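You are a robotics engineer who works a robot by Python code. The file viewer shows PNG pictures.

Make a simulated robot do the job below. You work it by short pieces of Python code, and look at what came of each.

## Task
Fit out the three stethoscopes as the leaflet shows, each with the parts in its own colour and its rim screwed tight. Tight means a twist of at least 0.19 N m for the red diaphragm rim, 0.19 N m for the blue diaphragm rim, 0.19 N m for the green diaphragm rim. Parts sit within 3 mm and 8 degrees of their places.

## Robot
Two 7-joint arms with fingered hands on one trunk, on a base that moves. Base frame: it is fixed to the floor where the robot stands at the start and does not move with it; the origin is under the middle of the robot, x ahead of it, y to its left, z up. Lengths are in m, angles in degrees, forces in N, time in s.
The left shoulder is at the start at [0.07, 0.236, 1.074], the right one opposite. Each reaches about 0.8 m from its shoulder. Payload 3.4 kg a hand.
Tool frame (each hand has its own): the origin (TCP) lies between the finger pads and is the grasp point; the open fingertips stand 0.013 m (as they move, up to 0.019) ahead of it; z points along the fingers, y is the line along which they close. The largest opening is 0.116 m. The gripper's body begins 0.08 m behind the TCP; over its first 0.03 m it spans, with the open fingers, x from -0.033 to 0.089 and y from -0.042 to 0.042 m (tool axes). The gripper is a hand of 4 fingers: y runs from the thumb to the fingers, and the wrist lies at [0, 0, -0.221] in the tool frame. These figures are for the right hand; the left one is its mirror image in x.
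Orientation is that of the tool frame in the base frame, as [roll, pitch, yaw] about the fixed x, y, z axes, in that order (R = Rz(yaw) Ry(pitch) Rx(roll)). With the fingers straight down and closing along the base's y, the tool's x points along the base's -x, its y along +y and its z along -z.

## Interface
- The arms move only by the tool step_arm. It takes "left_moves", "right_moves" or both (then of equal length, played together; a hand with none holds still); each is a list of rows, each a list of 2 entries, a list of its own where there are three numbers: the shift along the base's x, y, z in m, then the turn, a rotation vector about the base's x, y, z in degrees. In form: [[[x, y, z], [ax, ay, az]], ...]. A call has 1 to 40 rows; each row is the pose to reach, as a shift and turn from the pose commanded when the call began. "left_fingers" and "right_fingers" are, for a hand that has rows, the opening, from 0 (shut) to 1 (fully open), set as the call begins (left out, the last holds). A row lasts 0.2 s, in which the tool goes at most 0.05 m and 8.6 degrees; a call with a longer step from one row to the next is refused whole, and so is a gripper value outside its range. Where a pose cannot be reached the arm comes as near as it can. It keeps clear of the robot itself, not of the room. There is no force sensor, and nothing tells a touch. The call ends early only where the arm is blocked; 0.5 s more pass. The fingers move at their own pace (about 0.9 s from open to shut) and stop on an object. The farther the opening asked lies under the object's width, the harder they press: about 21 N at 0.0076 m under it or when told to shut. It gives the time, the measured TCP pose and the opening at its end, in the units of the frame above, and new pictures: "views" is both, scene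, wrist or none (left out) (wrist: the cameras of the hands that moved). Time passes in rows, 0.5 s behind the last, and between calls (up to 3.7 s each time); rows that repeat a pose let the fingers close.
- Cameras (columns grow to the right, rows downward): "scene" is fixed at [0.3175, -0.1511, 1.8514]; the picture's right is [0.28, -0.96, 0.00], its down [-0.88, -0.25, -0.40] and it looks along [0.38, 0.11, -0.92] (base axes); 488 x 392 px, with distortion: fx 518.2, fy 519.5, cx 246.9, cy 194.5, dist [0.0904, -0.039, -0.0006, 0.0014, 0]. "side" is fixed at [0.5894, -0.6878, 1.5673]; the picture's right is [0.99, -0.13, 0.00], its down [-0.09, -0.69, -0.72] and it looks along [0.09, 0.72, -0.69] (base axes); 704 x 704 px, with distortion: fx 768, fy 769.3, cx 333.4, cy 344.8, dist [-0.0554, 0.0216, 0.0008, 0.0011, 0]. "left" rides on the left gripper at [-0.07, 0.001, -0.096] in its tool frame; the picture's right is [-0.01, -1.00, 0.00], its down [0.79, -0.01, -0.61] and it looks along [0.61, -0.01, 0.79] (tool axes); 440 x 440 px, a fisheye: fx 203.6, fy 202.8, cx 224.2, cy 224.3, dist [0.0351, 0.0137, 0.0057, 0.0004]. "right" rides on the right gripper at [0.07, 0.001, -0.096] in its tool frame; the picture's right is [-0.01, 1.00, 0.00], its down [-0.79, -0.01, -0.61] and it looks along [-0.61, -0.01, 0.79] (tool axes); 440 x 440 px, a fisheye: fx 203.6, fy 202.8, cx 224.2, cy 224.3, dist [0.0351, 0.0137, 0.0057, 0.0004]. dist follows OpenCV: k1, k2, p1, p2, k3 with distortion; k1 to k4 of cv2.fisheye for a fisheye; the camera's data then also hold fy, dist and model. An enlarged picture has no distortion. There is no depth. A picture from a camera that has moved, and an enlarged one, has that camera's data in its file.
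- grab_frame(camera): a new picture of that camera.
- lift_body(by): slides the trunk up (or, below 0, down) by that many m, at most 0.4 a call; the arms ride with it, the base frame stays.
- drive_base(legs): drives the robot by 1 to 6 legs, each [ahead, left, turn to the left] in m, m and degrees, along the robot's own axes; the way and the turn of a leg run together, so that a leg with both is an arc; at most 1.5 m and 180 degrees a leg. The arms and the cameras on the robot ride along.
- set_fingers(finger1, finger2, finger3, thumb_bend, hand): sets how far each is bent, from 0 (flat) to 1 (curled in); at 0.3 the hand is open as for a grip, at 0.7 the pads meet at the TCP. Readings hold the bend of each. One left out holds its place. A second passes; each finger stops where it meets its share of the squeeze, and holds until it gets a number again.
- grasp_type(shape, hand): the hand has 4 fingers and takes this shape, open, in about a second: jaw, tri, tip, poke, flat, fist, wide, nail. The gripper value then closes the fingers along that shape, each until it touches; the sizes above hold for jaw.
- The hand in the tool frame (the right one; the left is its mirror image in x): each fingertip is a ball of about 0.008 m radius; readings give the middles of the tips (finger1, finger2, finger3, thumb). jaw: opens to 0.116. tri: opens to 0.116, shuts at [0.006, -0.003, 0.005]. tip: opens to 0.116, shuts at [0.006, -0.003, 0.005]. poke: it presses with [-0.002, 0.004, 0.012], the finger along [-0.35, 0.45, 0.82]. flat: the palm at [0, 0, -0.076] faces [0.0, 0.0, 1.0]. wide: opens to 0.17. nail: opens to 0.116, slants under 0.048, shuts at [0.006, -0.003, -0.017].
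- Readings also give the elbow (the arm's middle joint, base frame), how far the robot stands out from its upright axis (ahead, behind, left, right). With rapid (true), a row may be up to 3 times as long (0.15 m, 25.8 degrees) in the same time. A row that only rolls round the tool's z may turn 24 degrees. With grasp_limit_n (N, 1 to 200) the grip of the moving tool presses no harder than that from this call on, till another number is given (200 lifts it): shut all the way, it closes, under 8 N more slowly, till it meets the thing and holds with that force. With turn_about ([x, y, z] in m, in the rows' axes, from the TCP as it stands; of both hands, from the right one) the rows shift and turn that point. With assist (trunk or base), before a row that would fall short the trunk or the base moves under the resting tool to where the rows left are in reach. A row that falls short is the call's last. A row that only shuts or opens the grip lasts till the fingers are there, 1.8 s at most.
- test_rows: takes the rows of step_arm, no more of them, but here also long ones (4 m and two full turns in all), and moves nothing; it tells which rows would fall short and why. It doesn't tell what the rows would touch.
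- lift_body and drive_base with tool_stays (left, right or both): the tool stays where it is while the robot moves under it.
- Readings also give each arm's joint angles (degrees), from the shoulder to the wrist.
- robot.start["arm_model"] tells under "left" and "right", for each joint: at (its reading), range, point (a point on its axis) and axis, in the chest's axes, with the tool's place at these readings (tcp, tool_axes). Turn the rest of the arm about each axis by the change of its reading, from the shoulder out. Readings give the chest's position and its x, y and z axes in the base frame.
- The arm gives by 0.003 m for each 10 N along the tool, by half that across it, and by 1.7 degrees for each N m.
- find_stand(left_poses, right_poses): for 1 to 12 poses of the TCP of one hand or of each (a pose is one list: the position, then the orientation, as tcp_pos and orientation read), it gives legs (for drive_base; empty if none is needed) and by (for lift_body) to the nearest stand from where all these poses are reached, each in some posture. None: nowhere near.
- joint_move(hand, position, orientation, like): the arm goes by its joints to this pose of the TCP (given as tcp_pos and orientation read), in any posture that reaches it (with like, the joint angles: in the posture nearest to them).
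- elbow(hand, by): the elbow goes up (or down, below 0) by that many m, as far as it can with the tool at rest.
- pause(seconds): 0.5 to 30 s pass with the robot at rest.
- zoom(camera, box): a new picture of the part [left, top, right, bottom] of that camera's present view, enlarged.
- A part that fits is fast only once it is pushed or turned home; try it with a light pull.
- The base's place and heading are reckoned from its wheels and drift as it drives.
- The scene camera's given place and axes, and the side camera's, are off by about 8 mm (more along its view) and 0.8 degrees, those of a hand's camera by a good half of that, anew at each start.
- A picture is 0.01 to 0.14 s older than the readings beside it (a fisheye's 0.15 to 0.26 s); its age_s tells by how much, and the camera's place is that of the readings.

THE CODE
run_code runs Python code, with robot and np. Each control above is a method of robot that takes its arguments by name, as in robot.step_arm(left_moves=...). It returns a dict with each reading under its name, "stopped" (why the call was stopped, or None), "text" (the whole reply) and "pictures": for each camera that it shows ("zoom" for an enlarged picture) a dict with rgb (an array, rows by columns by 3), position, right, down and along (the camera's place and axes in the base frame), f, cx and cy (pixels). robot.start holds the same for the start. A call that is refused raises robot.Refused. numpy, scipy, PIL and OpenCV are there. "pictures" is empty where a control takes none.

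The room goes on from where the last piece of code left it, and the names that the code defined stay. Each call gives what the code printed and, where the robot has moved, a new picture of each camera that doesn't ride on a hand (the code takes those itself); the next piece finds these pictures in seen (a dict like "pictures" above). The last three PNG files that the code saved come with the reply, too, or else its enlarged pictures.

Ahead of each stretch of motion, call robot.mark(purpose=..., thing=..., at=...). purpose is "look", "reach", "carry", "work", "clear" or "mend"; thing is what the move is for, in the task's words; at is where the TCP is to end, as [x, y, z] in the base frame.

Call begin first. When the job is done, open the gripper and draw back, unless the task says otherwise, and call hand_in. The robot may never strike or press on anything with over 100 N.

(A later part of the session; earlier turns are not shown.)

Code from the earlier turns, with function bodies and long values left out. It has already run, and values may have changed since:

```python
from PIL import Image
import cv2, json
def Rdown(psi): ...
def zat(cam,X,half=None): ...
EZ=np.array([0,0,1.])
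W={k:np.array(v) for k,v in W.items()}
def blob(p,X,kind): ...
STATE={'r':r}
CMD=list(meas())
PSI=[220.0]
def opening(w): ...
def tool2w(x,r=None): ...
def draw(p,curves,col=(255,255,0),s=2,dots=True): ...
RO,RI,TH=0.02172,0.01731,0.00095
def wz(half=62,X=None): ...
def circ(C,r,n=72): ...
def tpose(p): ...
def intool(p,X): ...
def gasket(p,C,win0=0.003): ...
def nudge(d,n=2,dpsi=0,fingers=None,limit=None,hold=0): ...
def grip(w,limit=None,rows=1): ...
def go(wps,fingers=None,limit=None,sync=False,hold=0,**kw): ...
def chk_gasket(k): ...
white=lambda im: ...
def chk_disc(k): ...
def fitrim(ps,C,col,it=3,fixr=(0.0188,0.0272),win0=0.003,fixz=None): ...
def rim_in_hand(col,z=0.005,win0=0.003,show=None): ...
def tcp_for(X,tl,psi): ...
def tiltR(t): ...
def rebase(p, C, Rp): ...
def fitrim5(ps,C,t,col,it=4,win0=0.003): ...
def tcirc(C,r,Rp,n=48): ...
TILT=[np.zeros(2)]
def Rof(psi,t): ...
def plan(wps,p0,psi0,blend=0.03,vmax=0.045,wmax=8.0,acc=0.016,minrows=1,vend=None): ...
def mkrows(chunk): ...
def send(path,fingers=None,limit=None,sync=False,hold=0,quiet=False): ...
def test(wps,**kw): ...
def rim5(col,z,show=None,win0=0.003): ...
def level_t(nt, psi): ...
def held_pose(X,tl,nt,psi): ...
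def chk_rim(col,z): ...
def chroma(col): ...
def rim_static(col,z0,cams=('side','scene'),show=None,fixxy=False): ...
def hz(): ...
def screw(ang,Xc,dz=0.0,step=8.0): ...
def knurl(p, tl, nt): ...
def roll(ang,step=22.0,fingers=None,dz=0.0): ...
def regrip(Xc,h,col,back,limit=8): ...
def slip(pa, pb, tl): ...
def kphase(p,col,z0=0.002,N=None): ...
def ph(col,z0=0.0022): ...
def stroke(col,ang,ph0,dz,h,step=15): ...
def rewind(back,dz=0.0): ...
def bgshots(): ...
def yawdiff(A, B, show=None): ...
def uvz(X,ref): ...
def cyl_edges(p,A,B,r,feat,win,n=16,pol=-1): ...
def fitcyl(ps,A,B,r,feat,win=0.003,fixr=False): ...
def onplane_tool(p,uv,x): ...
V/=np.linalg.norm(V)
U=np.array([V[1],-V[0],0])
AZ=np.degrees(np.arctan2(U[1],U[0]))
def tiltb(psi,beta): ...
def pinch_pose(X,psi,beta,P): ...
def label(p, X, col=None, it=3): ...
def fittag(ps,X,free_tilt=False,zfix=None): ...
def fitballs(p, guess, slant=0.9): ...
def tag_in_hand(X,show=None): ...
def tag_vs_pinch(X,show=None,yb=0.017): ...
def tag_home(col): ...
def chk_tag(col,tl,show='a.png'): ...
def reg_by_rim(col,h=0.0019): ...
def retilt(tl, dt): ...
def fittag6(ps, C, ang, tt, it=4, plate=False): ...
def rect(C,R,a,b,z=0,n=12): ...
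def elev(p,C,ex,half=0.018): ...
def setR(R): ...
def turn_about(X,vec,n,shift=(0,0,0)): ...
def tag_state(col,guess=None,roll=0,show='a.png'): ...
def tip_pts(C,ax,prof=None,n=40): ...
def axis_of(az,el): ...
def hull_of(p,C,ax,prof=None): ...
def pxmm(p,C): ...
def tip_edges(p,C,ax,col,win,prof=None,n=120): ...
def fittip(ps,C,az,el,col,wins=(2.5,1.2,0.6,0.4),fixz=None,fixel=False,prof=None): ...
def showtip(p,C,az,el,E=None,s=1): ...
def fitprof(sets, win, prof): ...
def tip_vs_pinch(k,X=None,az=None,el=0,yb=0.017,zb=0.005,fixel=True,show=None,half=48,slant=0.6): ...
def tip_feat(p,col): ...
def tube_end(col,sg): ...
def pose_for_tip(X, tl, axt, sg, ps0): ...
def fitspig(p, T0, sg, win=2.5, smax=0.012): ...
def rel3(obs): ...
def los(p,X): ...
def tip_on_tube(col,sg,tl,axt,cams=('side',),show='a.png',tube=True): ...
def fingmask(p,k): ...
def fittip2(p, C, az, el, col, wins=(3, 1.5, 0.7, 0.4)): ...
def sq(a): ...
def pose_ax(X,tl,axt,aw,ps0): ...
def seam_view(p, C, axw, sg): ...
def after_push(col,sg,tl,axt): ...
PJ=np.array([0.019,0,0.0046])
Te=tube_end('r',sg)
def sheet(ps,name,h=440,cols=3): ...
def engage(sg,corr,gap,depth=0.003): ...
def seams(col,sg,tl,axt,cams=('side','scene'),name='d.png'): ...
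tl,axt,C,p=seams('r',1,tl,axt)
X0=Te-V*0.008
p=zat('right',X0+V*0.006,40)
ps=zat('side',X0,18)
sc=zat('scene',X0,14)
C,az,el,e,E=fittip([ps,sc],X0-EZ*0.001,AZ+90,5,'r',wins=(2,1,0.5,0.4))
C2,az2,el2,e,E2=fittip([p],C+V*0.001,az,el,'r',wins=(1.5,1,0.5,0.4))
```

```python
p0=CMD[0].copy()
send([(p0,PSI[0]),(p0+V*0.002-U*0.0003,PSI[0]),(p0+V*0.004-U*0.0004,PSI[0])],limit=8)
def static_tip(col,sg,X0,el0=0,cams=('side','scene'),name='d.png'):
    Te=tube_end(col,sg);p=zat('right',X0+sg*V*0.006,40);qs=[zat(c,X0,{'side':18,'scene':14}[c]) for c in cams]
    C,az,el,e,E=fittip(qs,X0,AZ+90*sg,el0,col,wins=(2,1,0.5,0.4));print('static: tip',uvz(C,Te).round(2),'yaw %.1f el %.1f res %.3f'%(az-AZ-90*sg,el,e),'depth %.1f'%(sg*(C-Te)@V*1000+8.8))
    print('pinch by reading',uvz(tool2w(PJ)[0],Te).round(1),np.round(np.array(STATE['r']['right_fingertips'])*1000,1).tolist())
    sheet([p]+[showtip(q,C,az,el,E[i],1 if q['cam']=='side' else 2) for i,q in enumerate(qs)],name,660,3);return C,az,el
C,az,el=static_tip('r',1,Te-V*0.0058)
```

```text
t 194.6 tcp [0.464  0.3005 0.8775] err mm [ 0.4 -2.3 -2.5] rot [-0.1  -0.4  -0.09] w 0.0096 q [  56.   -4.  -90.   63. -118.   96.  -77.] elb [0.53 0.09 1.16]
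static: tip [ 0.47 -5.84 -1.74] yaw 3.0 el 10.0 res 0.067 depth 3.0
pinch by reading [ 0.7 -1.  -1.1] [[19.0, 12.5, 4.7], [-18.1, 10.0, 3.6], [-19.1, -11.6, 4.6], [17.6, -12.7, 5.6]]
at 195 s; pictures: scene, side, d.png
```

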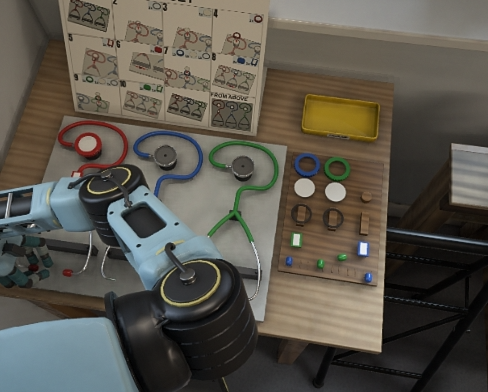

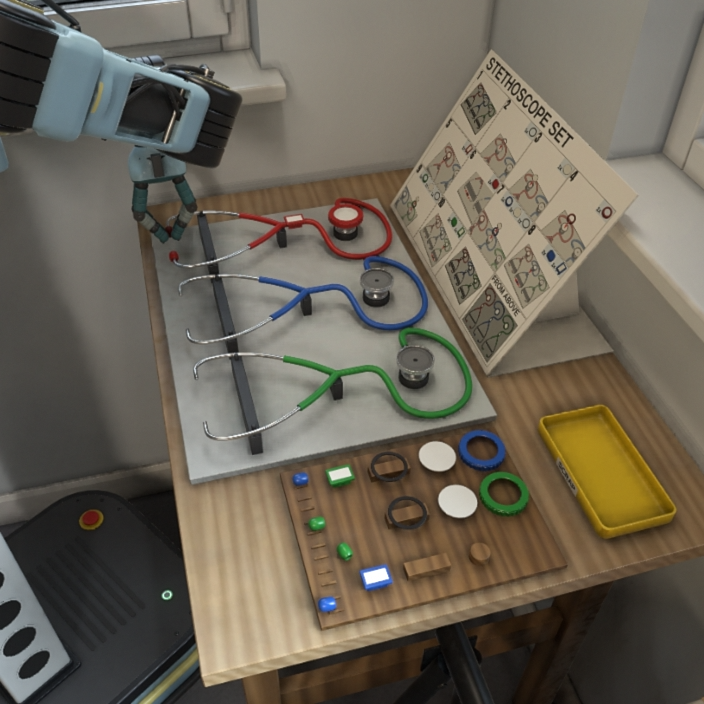

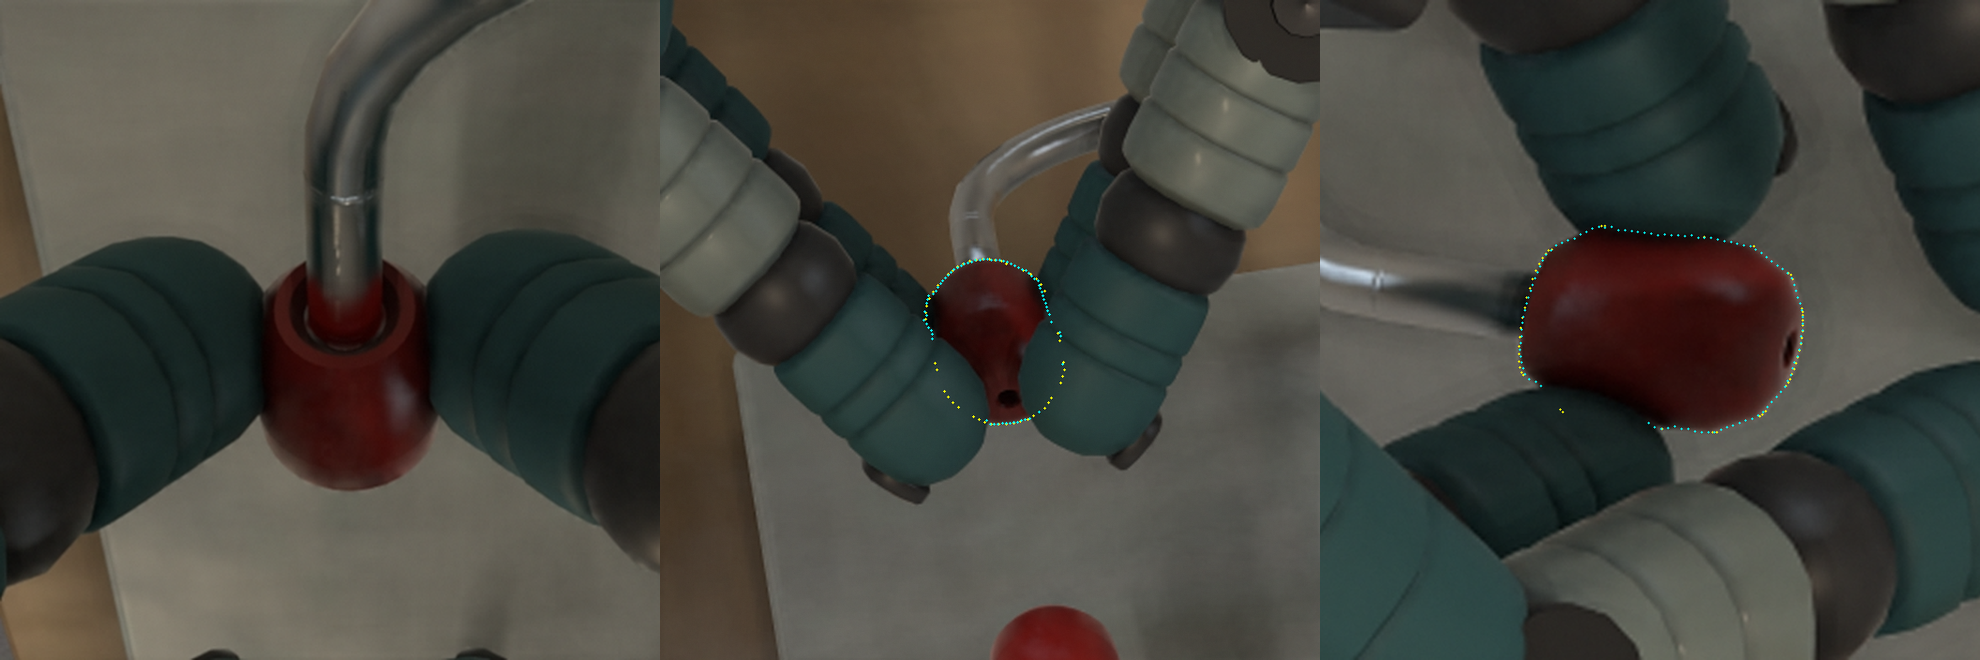

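```python
Xp=CMD[0]+CMD[1]@PJ;dv=-V*0.0235-EZ*0.0022
robot.mark(purpose="work",thing="second red ear tip",at=[float(v) for v in CMD[0]+dv+V*0.017])
path=[(CMD[0].copy(),PSI[0],TILT[0].copy())]+turn_about(Xp,-U*5,3,shift=dv)
send(path,fingers=opening(0.018))
C,az,el=static_tip('r',1,C,el)
print(TILT[0])
```

```text
t 196.5 tcp [0.4668 0.2787 0.8764] err mm [ 0.3 -1.8 -2.8] rot [-0.09 -0.48 -0.06] w 0.0183 q [  56.   -4.  -91.   64. -117.  100.  -77.] elb [0.53 0.09 1.17]
static: tip [ 0.52 -5.89 -1.67] yaw 1.5 el 10.0 res 0.039 depth 2.9
pinch by reading [  0.7 -24.   -3.6] [[19.3, 16.8, 5.2], [-18.7, 16.5, 3.5], [-18.9, -16.8, 4.2], [18.0, -17.3, 5.1]]
[-24.1889  -3.4922]
at 196 s; pictures: scene, side, d.png
```

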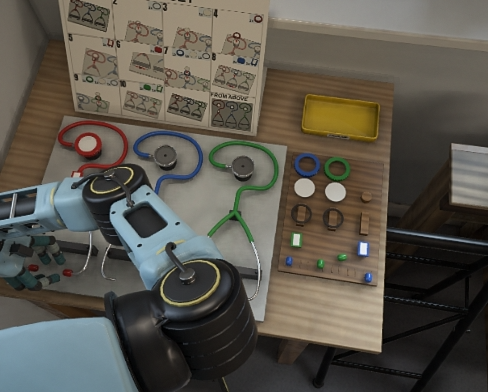

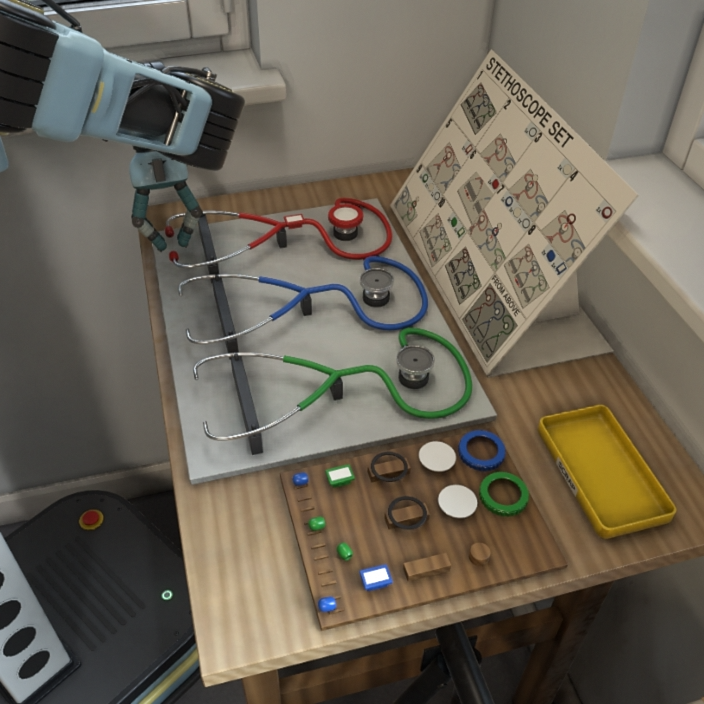

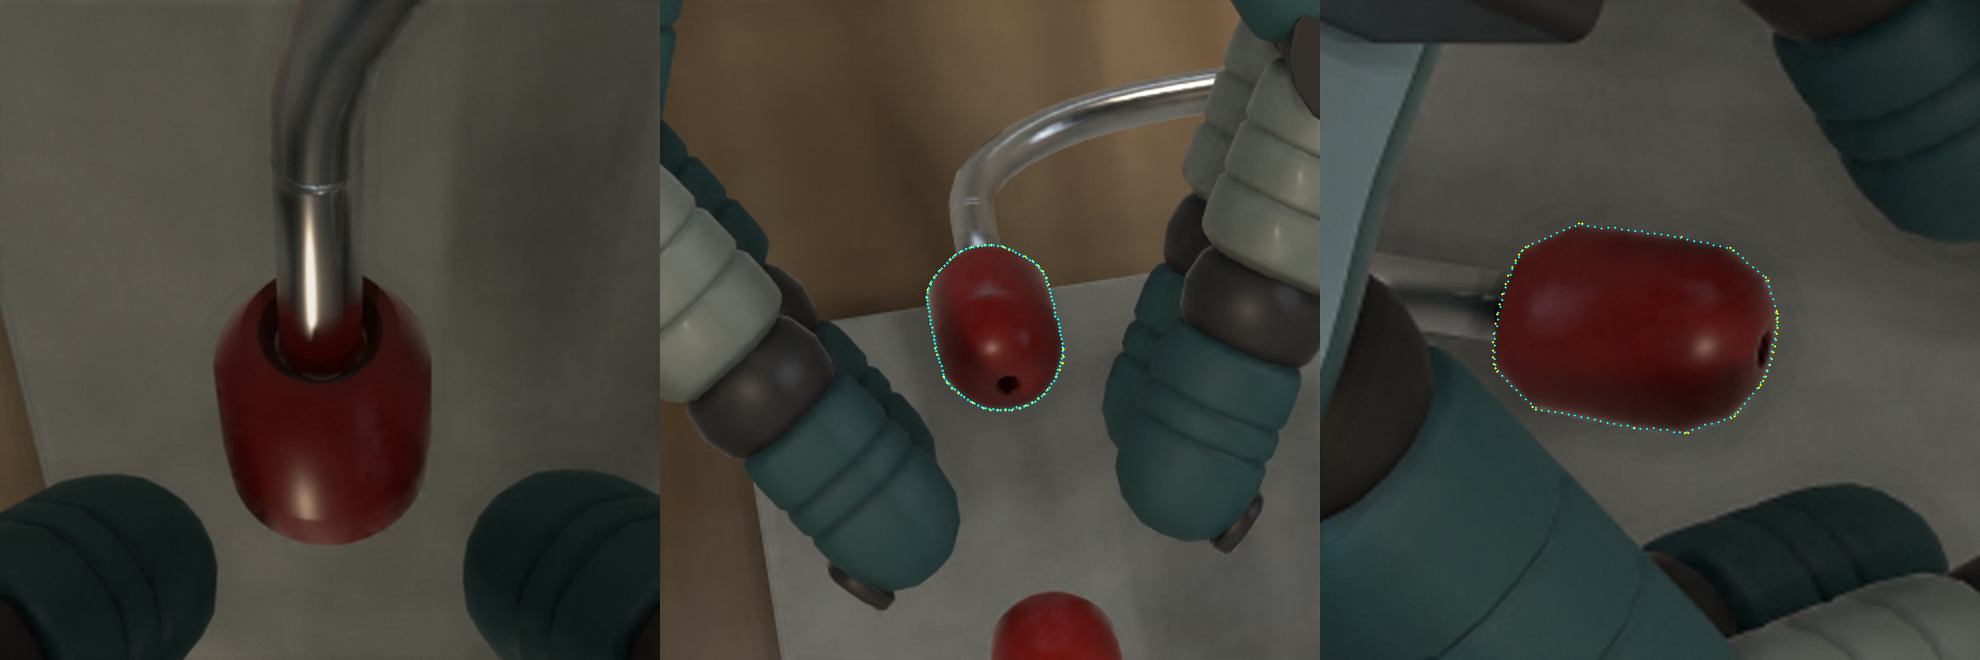

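```python
def push_home(sg,du,dz,L_,pre=0.003,fingers=0.002):
    p0=CMD[0].copy();rows=[(p0+U*du,PSI[0]),(p0+U*du+sg*V*pre*0.5,PSI[0])]
    for f,g in ((0.15,0.35),(0.4,0.8),(0.65,1),(0.85,1),(1,1)): rows.append((p0+U*du+sg*V*(pre+(L_-pre)*f)+EZ*dz*g,PSI[0]))
    return send(rows,fingers=opening(fingers),limit=10)
push_home(1,-0.0007,0.0028,0.0165)
axt=CMD[1].T@V;tl=PJ+axt*0.013
tl,axt,C,p=after_push('r',1,tl,axt)
```

```text
t 198.9 tcp [0.4645 0.2912 0.8821] err mm [ 0.8 -5.5  0.1] rot [-0.39 -0.52 -0.16] w 0.0002 q [  56.   -8.  -91.   58. -116.  100.  -79.] elb [0.52 0.1  1.17]
tip in tool [32.47 -0.01  0.47] axis(tool) [  0.8 -25.5] world yaw 0.1 el 1.6 res 0.037 | tip-tube end (nominal) [ 0.79  3.74 -0.25]
tip - pinch [-0.2046 13.7065 -2.4714] [[18.6, 5.1, 3.6], [-18.7, 6.3, 4.8], [-18.5, -4.6, 4.9], [16.1, 0.9, 1.8]]
at 199 s; pictures: scene, side, a.png
```

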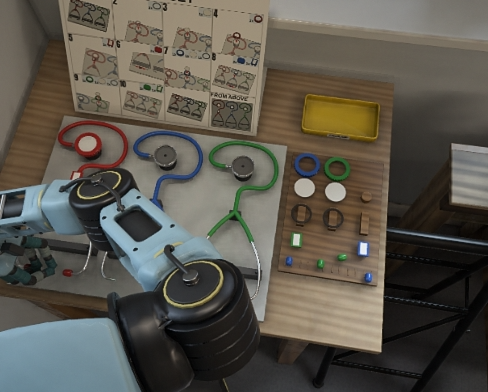

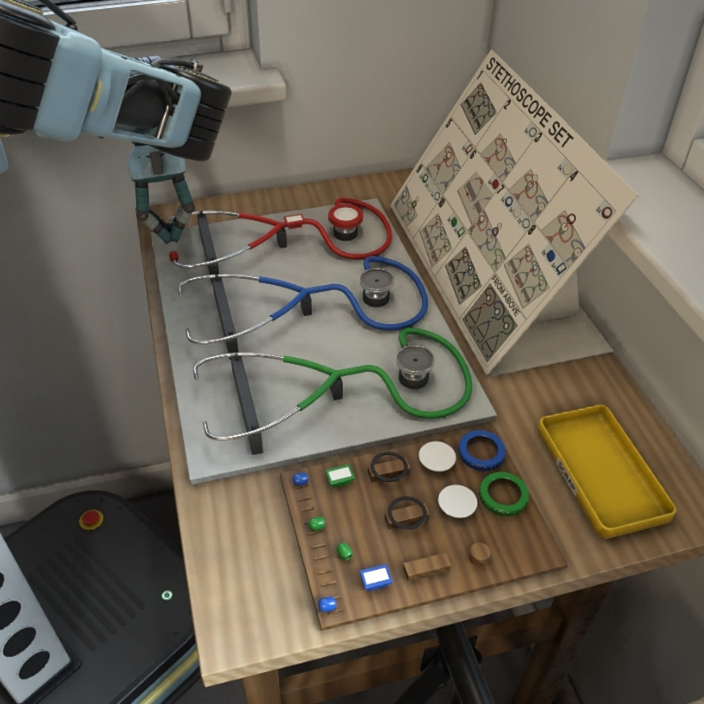

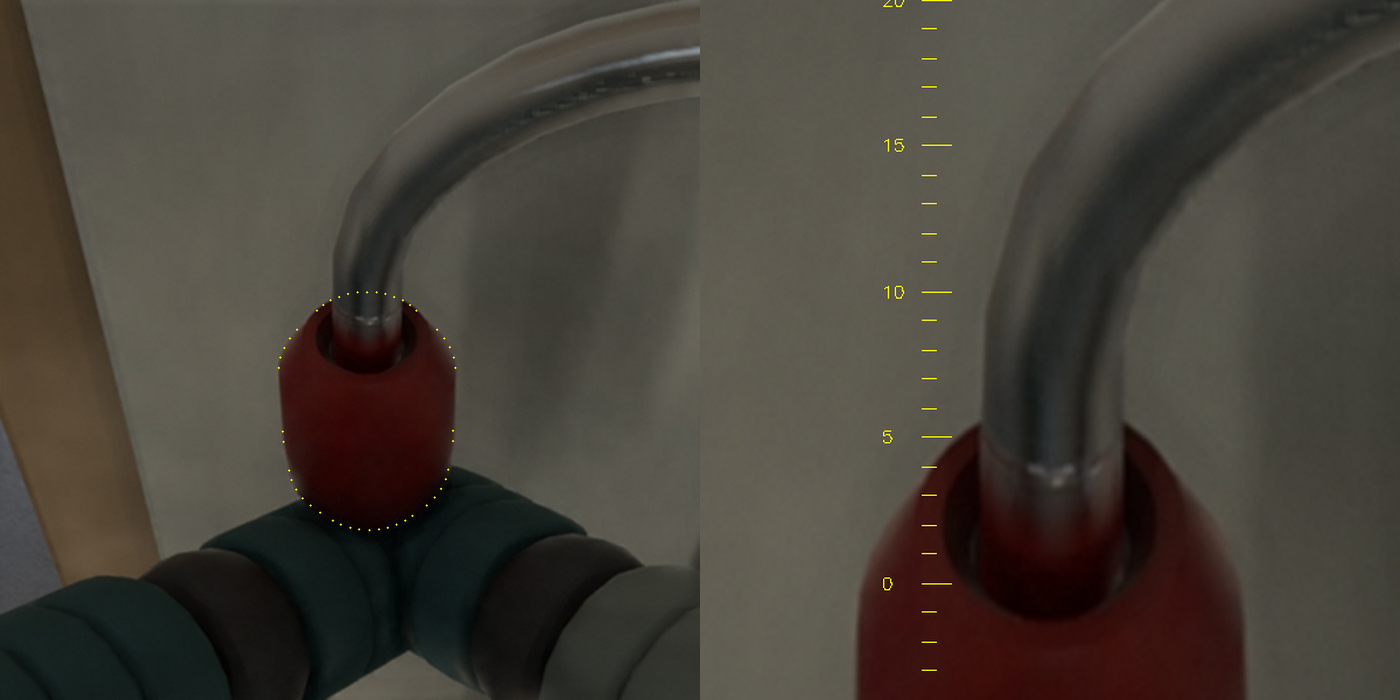

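```python
def tip_depth(col,sg,cams=('scene',),ims=None):
    Te=tube_end(col,sg);X0=Te+sg*V*0.0019
    for cam in cams:
        q=zat(cam,X0+sg*V*0.005,{'side':18,'scene':14}[cam]);Cq,_,_,e,E=fittip2(q,X0,AZ+90*sg,0,col);d_=los(q,X0);Cz=Cq+d_*(Te[2]-Cq[2])/d_[2]
        print(col,sg,cam,'tip',uvz(Cz,Te).round(2),'depth %.1f'%(sg*(Cz-Te)@V*1000+8.8),'res %.3f n %d'%(e,len(E)))
        if ims is not None: ims.append(seam_view(q,Cq,sg*V,sg))
ims=[];tip_depth('r',1,ims=ims);tip_depth('r',-1,('scene','side'),ims=ims);sheet(ims,'d.png',660,3)
```

```text
r 1 scene tip [0.24 1.72 0.  ] depth 10.5 res 0.021 n 42
r -1 scene tip [ 0.22 -1.19  0.  ] depth 10.0 res 0.039 n 110
r -1 side tip [ 0.21 -1.33  0.  ] depth 10.1 res 0.037 n 108
at 199 s; pictures: d.png
```

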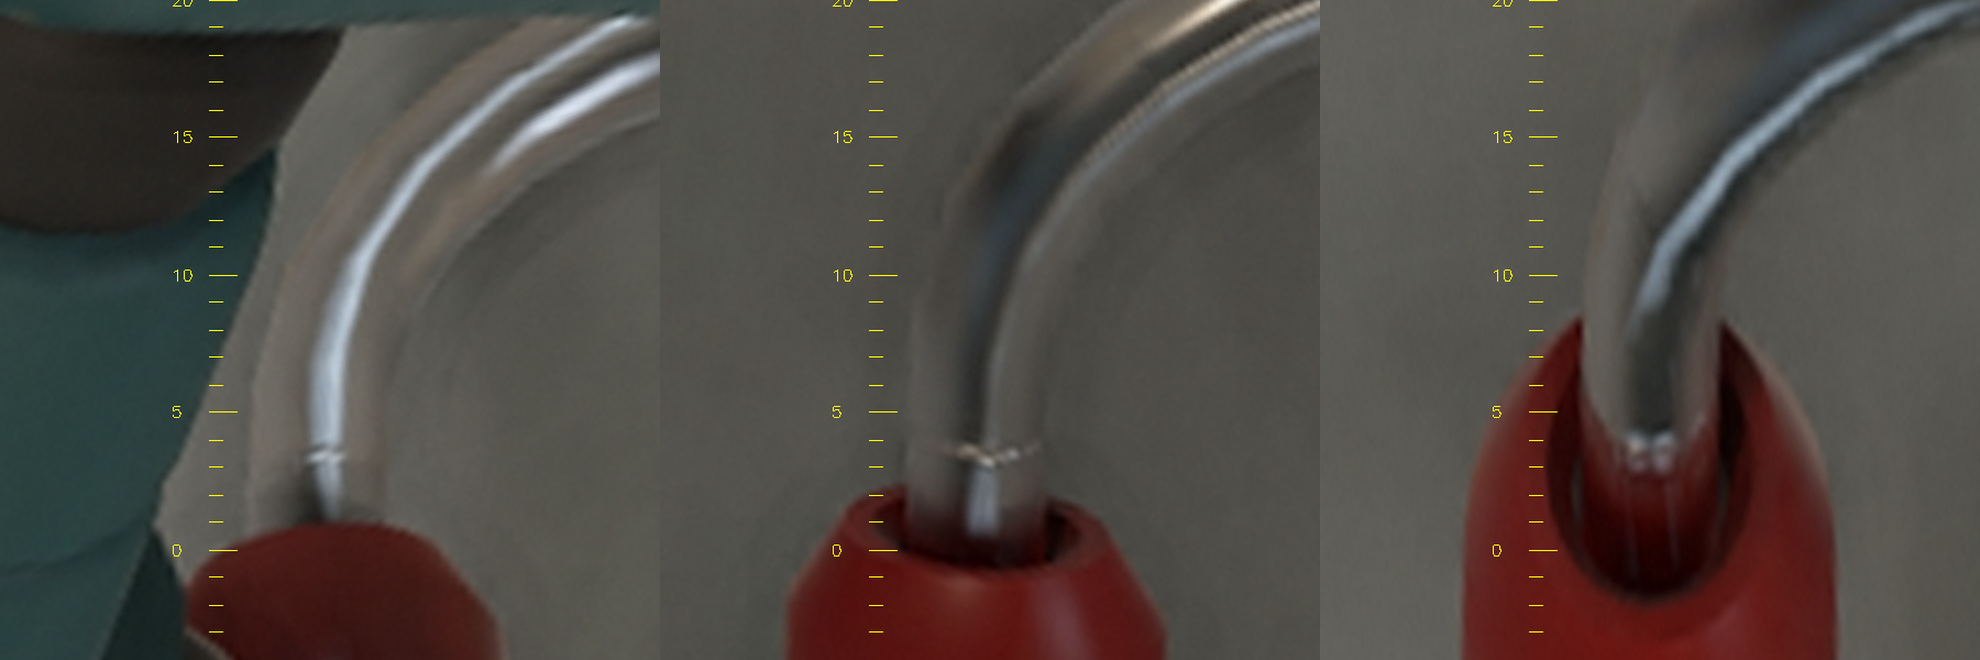

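```python
p0=CMD[0].copy();Z2=np.zeros(2)
robot.mark(purpose="clear",thing="second red ear tip",at=[float(v) for v in p0-V*0.012+EZ*0.03])
wg=(W['ring1']+[0.0008,0.0016,0.007],367.3,Z2)
send([(p0-V*0.005,PSI[0]),(p0-V*0.01+EZ*0.004,PSI[0]),(p0-V*0.012+EZ*0.016,PSI[0]),(p0-V*0.014+EZ*0.034,PSI[0])],limit=5)
robot.mark(purpose="reach",thing="seal ring for the blue stethoscope",at=[float(v) for v in wg[0]])
wps=[(CMD[0]+[0.02,-0.04,0.008],PSI[0]-8,TILT[0]*0.8),(wg[0]+EZ*0.065,wg[1],Z2),wg]
if test(wps,vend=0.008):
    go(wps,fingers=opening(0.043),vend=0.008)
    p=wz();x,e=gasket(p,W['ring1']);print('ring in tool',intool(p,x[:3])*1000,e)
    Image.fromarray(draw(p,[circ(x[:3],RO),circ(x[:3],RI)])).save('a.png')
    ims=[];tip_depth('r',1,('scene','side'));tip_depth('r',-1,('scene','side'))
```

```text
t 200.4 tcp [0.4653 0.2816 0.9171] err mm [-0.2 -1.2  1.1] rot [-0.01 -0.37 -0.1 ] w 0.0002 q [  59.   -2.  -89.   70. -114.  105.  -74.] elb [0.55 0.09 1.18]
17 every row is in reach
t 205.0 tcp [ 0.723  -0.1608  0.8486] err mm [-1.  -2.5  0.4] rot [-0.5  -0.06 -0.1 ] w 0.0428 q [  40.   92.  -90.  100. -100.   41.  -45.] elb [ 0.58 -0.29  1.3 ]
ring in tool [ 0.0323 -1.9958  6.1308] 0.04394949144799793
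r 1 scene tip [0.3  1.76 0.  ] depth 10.6 res 0.021 n 120
r 1 side tip [0.53 4.37 0.  ] depth 13.2 res 0.115 n 105
r -1 scene tip [ 0.25 -1.15  0.  ] depth 9.9 res 0.029 n 110
r -1 side tip [ 0.24 -1.18  0.  ] depth 10.0 res 0.039 n 87
at 205 s; pictures: scene, side, a.png
```

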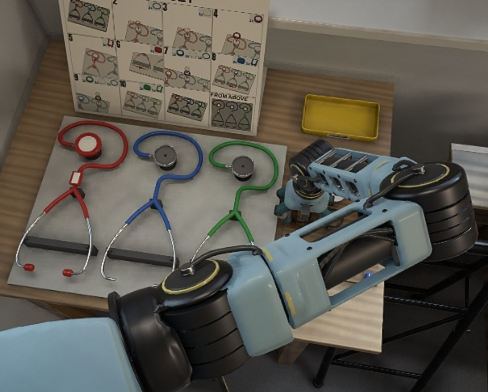

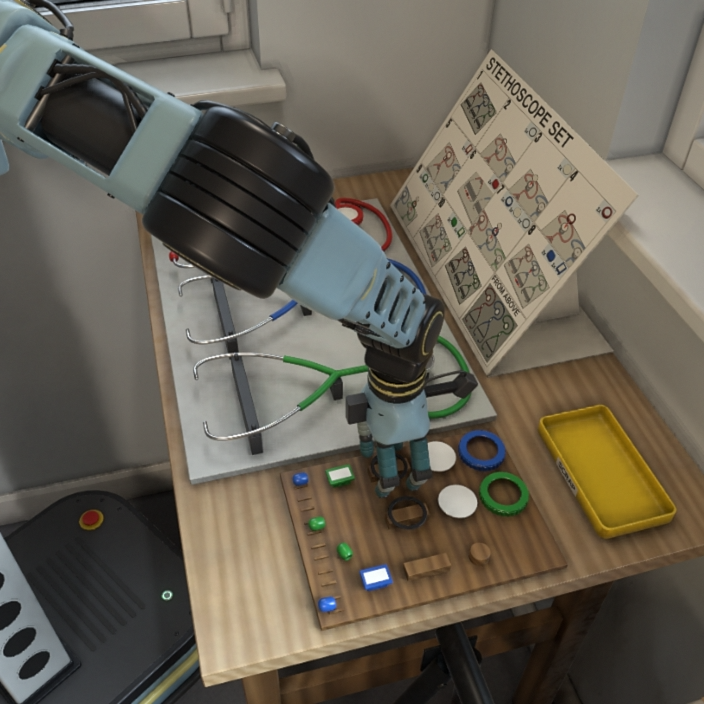

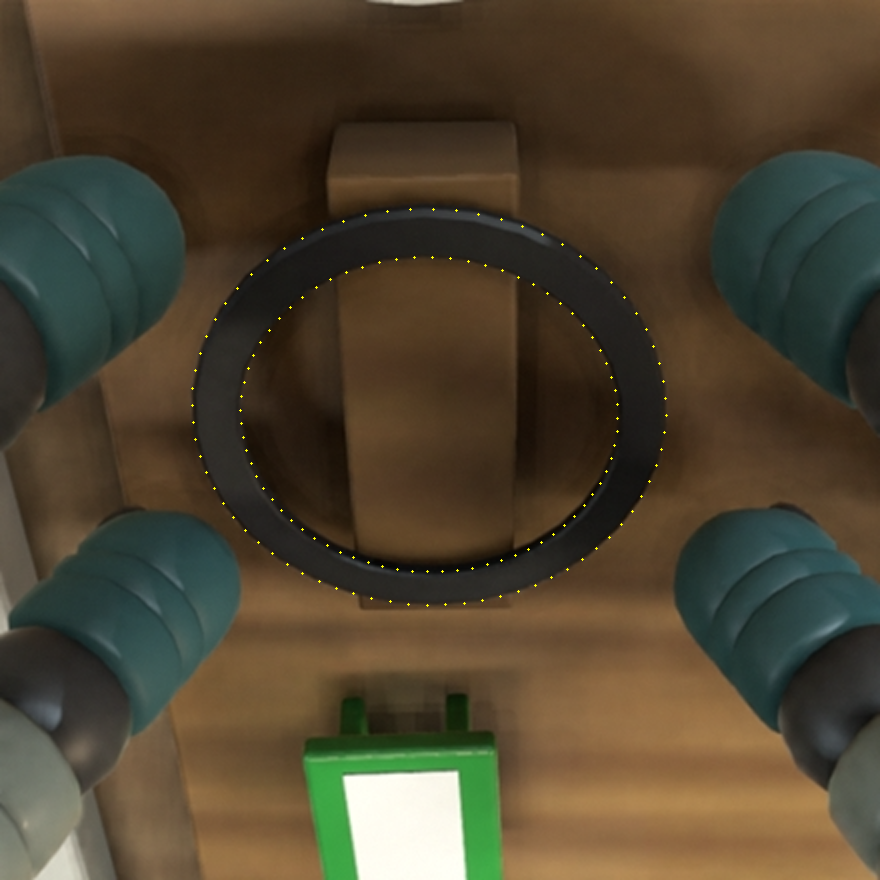

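```python
nudge(V*0.0014+EZ*0.0003,1)
grip(0,5)
robot.mark(purpose="carry",thing="seal ring for the blue stethoscope",at=[float(v) for v in W['bch']+[0,0,0.017]])
nudge(EZ*0.014,2)
p=wz();x,e=gasket(p,tool2w([0,0,0.010])[0]);print('ring in tool',intool(p,x[:3])*1000,e,np.array(STATE['r']['right_fingertips'])*1000)
Image.fromarray(draw(p,[circ(x[:3],RO),circ(x[:3],RI)])).save('a.png')
```

```text
t 205.5 tcp [ 0.7238 -0.1588  0.8484] err mm [-0.  -1.9 -0.1] rot [-0.5  -0.06 -0.1 ] w 0.0428 q [  40.   92.  -90.  100. -100.   41.  -45.] elb [ 0.58 -0.29  1.3 ]
t 207.1 tcp [ 0.7224 -0.1595  0.8484] err mm [-1.4 -2.6 -0.1] rot [-0.58 -0.18  0.1 ] w 0.0239 q [  40.   92.  -90.  100. -100.   41.  -45.] elb [ 0.58 -0.29  1.3 ]
[[ 18.5  19.7   3.8]
 [-18.8  21.5   4.6]
 [-18.8 -18.9   4.2]
 [ 19.  -17.8   4. ]] None
t 208.0 tcp [ 0.7231 -0.1591  0.8606] err mm [-0.7 -2.2 -1.9] rot [-0.48 -0.16  0.1 ] w 0.0196 q [  40.   94.  -89.  102. -100.   43.  -45.] elb [ 0.58 -0.29  1.31]
ring in tool [ 0.5762  0.9065 10.3377] 0.05260615073860571 [[ 19.1  15.5   3.2]
 [-19.7  16.6   2.9]
 [-19.5 -13.8   3.7]
 [ 19.2 -13.9   3.6]]
at 208 s; pictures: scene, side, a.png
```

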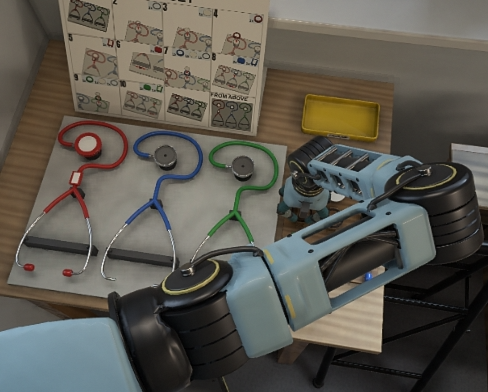

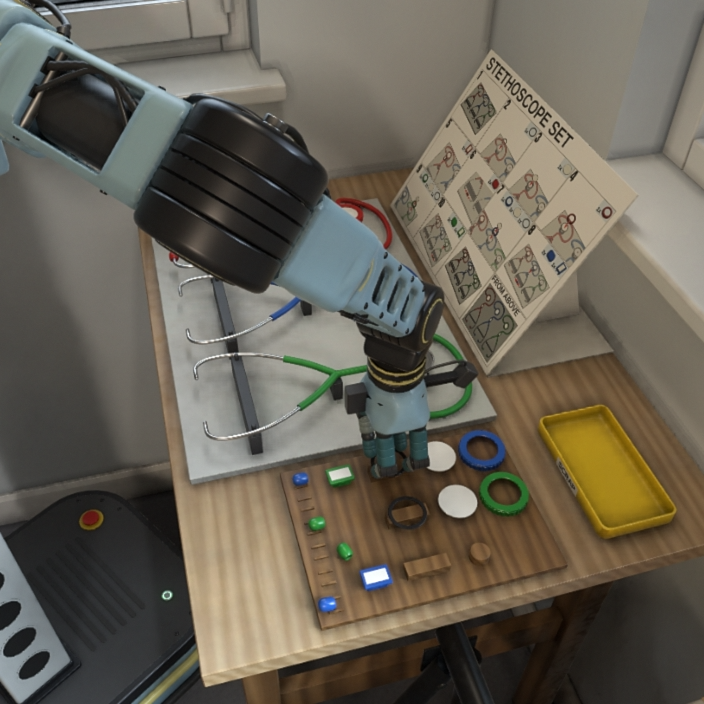

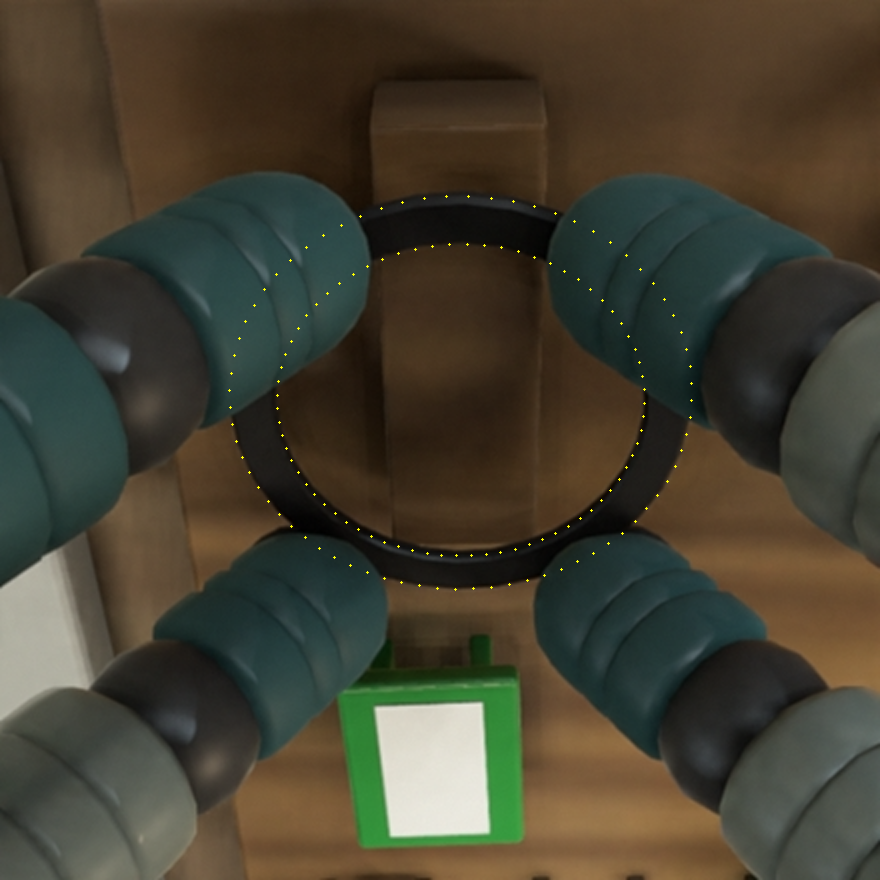

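```python
def over_chest(col,tl,psi,z,off=(0.0007,0.002)):
    X=W[col+'ch']+[off[0],off[1],0]-Rdown(psi)@np.array([tl[0],tl[1],0]);X[2]=z;return (X,psi,Z2)
tl=intool(p,x[:3]);wp=over_chest('b',tl,400,0.8855)
wps=[(np.r_[CMD[0][:2]+[0.002,0.015],0.915],PSI[0]+2,Z2),(np.r_[wp[0][:2],0.915],400,Z2),wp]
if test(wps,vend=0.006):
    go(wps,vend=0.006)
    x,Cd,xs=chk_gasket('bch')
```

```text
13 every row is in reach
t 211.1 tcp [0.7614 0.1521 0.8838] err mm [-0.7 -1.5 -1.7] rot [-0.23 -0.19 -0.3 ] w 0.0205 q [  59.   46.  -82.   77. -108.   71.  -57.] elb [ 0.65 -0.11  1.21]
[763.4753 152.7978 872.3404   1.1     21.6639  17.3961] 0.042881666392821725 [ 0.7906  1.0611 10.2201]
dot [0.7637 0.1523 0.8655] [0.0058 0.0058] off [-0.2079  0.4678  6.8021]
side gasket [762.6185 152.0355 872.3404   1.1     21.6267  17.2338] 0.11647101716021924 off [0.2207 0.7414 6.8021]
at 211 s; pictures: scene, side, a.png, b.png
```

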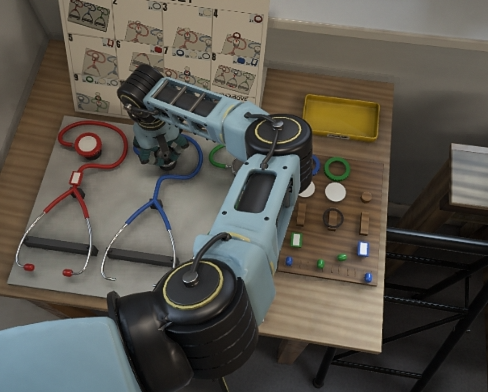

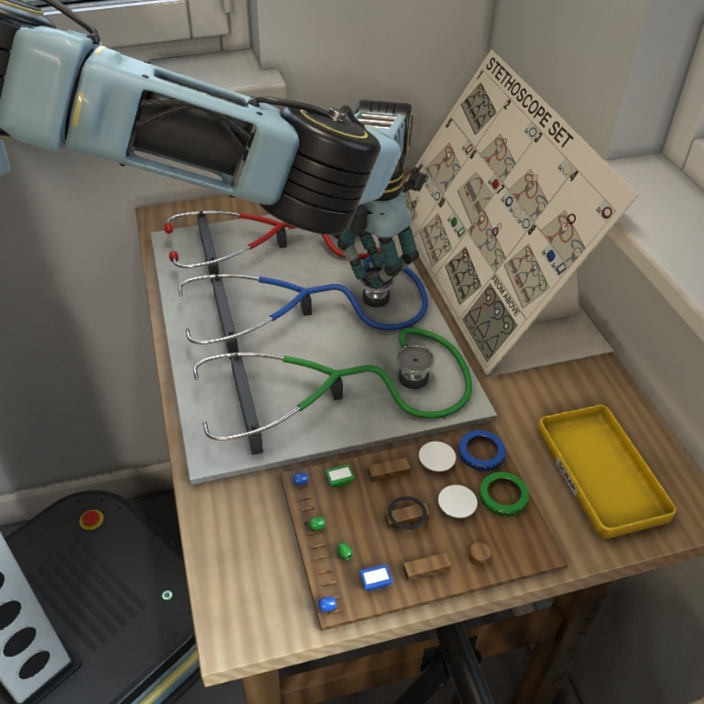

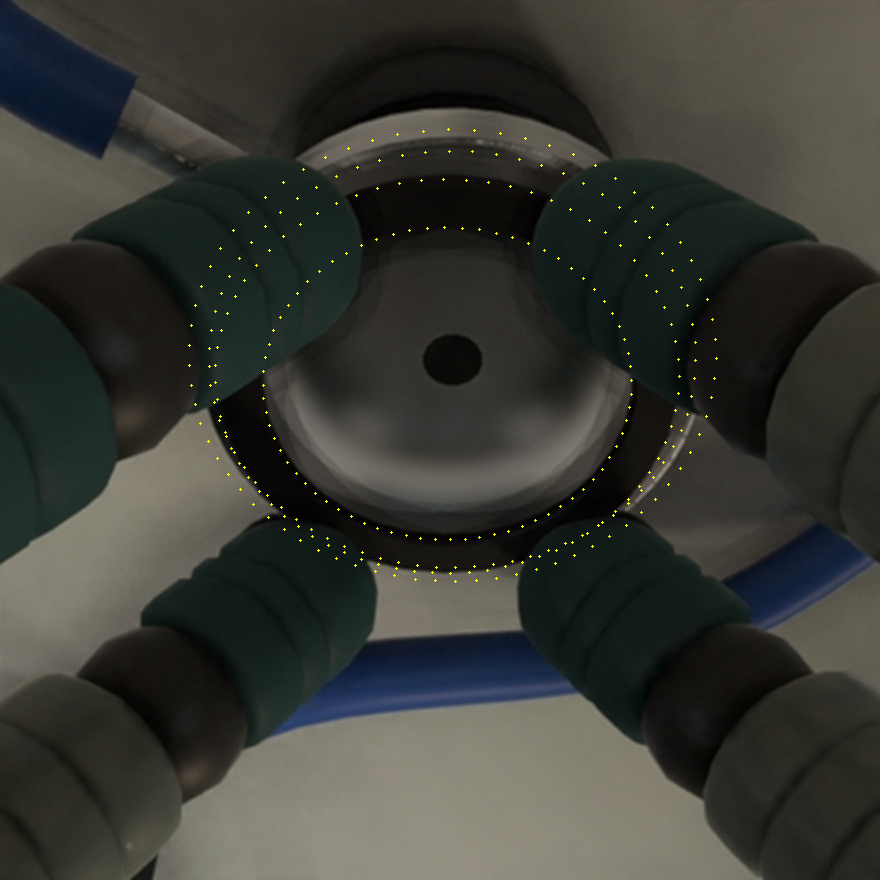

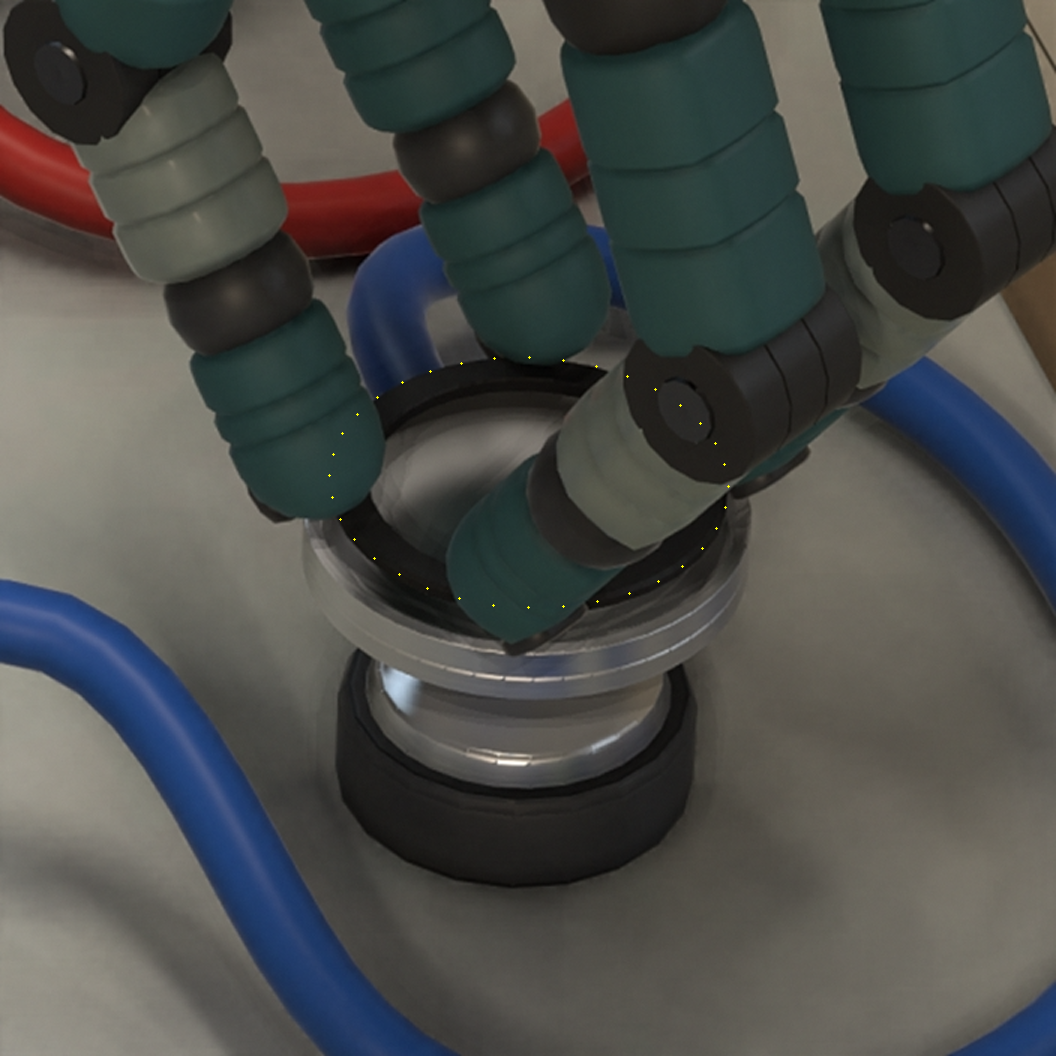

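```python
nudge([0,-0.0006,-0.0021],2)
x,Cd,xs=chk_gasket('bch')
```

```text
t 211.8 tcp [0.7614 0.1515 0.8828] err mm [-0.7 -1.5 -0.6] rot [-0.23 -0.19 -0.3 ] w 0.0206 q [  59.   46.  -82.   77. -108.   71.  -57.] elb [ 0.64 -0.11  1.22]
[763.3163 151.0705 871.7963   1.1     21.7229  17.337 ] 0.06814198831554591 [ 0.7251  1.106  10.1223]
dot [0.7632 0.1507 0.8655] [0.0058 0.0058] off [0.0933 0.339  6.258 ]
side gasket [762.3268 150.2178 871.7963   1.1     21.5808  17.2283] 0.12360775311877788 off [-0.071  -1.0763  6.258 ]
at 212 s; pictures: scene, side, a.png, b.png
```

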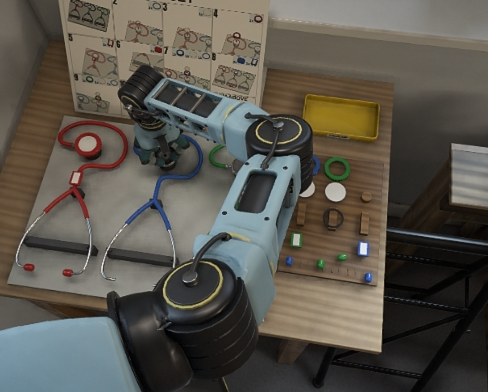

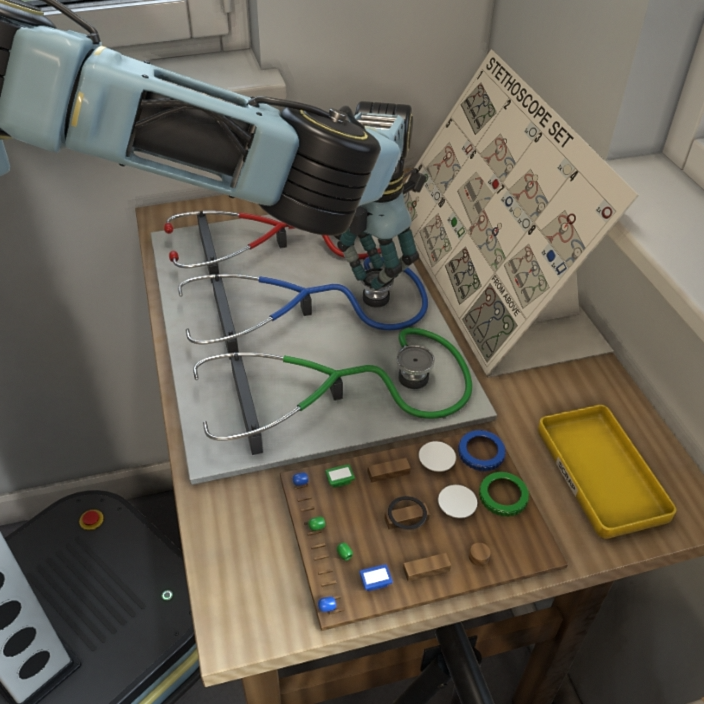

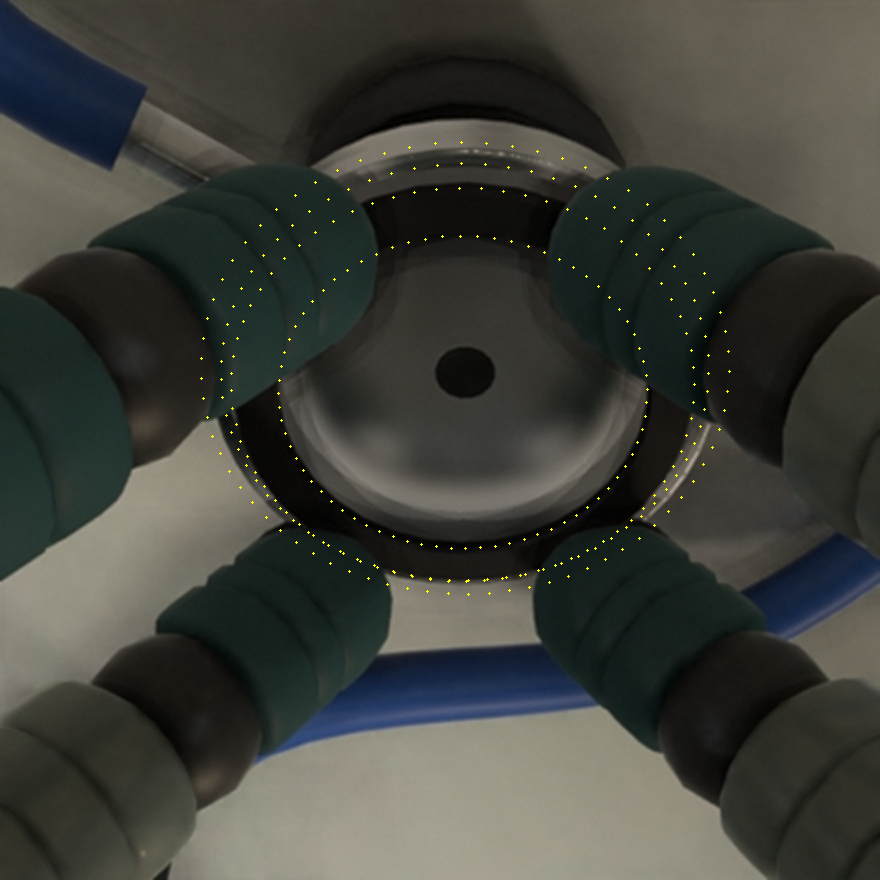

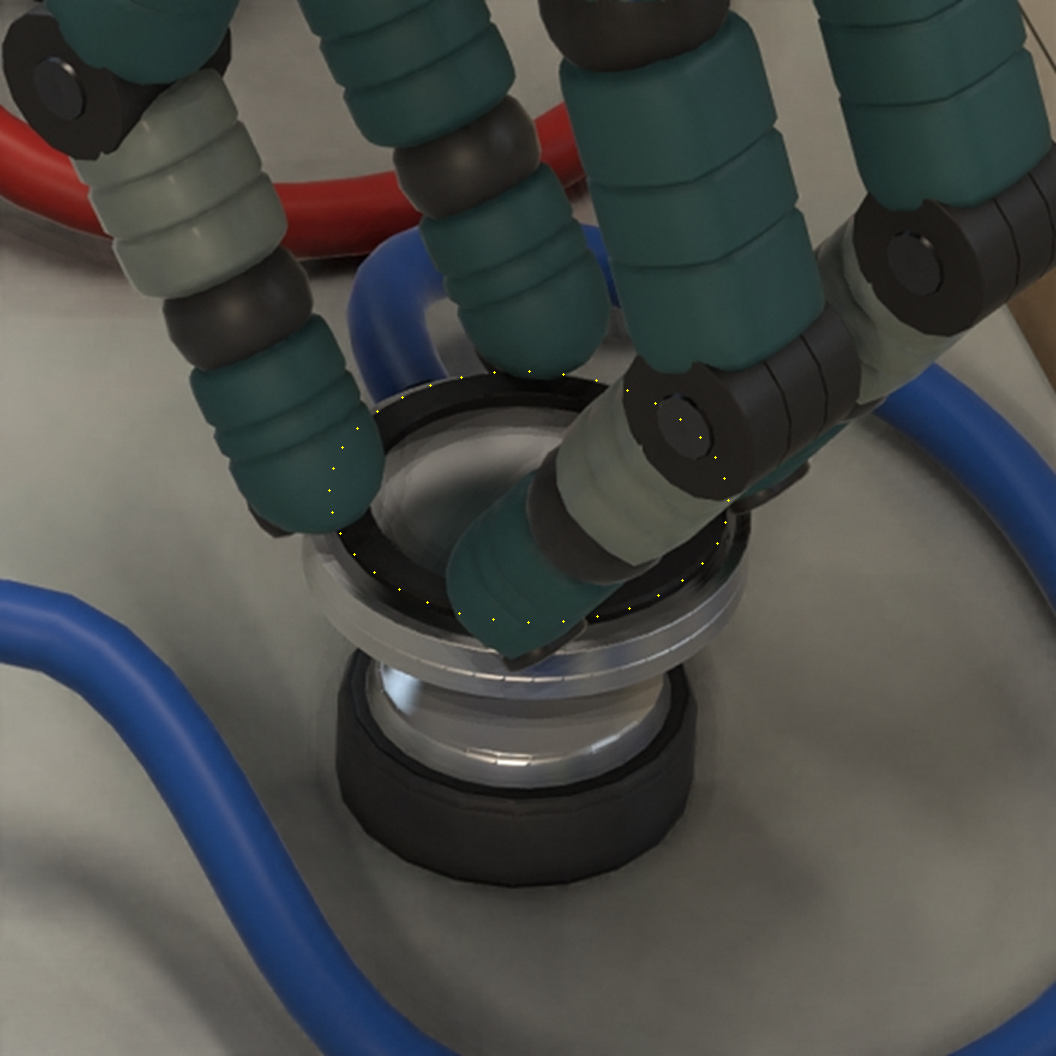

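```python
robot.mark(purpose="clear",thing="seal ring for the blue stethoscope",at=[float(v) for v in CMD[0]+[0,0,0.03]])
CMD_PLACE={'b':CMD[0].copy()}
grip(0.043)
def seat_ring(k):
    p=wz();x,e=gasket(p,W[k]+[0,0,0.002]);Cd,a,w,ang=blob(p,W[k],'dot');print('ring - dot',((x[:3]-Cd)*1000).round(2),'res %.2f'%e)
    ps=zat('side',W[k],36);sheet([draw(p,[circ(x[:3],RO),circ(x[:3],RI)]),ps],'a.png',880,2)
seat_ring('bch')
```

```text
t 212.7 tcp [0.7614 0.1516 0.8828] err mm [-0.7 -1.4 -0.6] rot [-0.23 -0.19 -0.3 ] w 0.0434 q [  59.   46.  -82.   77. -108.   71.  -57.] elb [ 0.64 -0.11  1.22]
[[ 18.9  28.8   4.3]
 [-19.1  29.3   4.6]
 [-18.3 -28.8   4. ]
 [ 18.9 -29.    3.9]] None
ring - dot [2.06 1.88 6.88] res 0.09
at 213 s; pictures: scene, side, a.png
```

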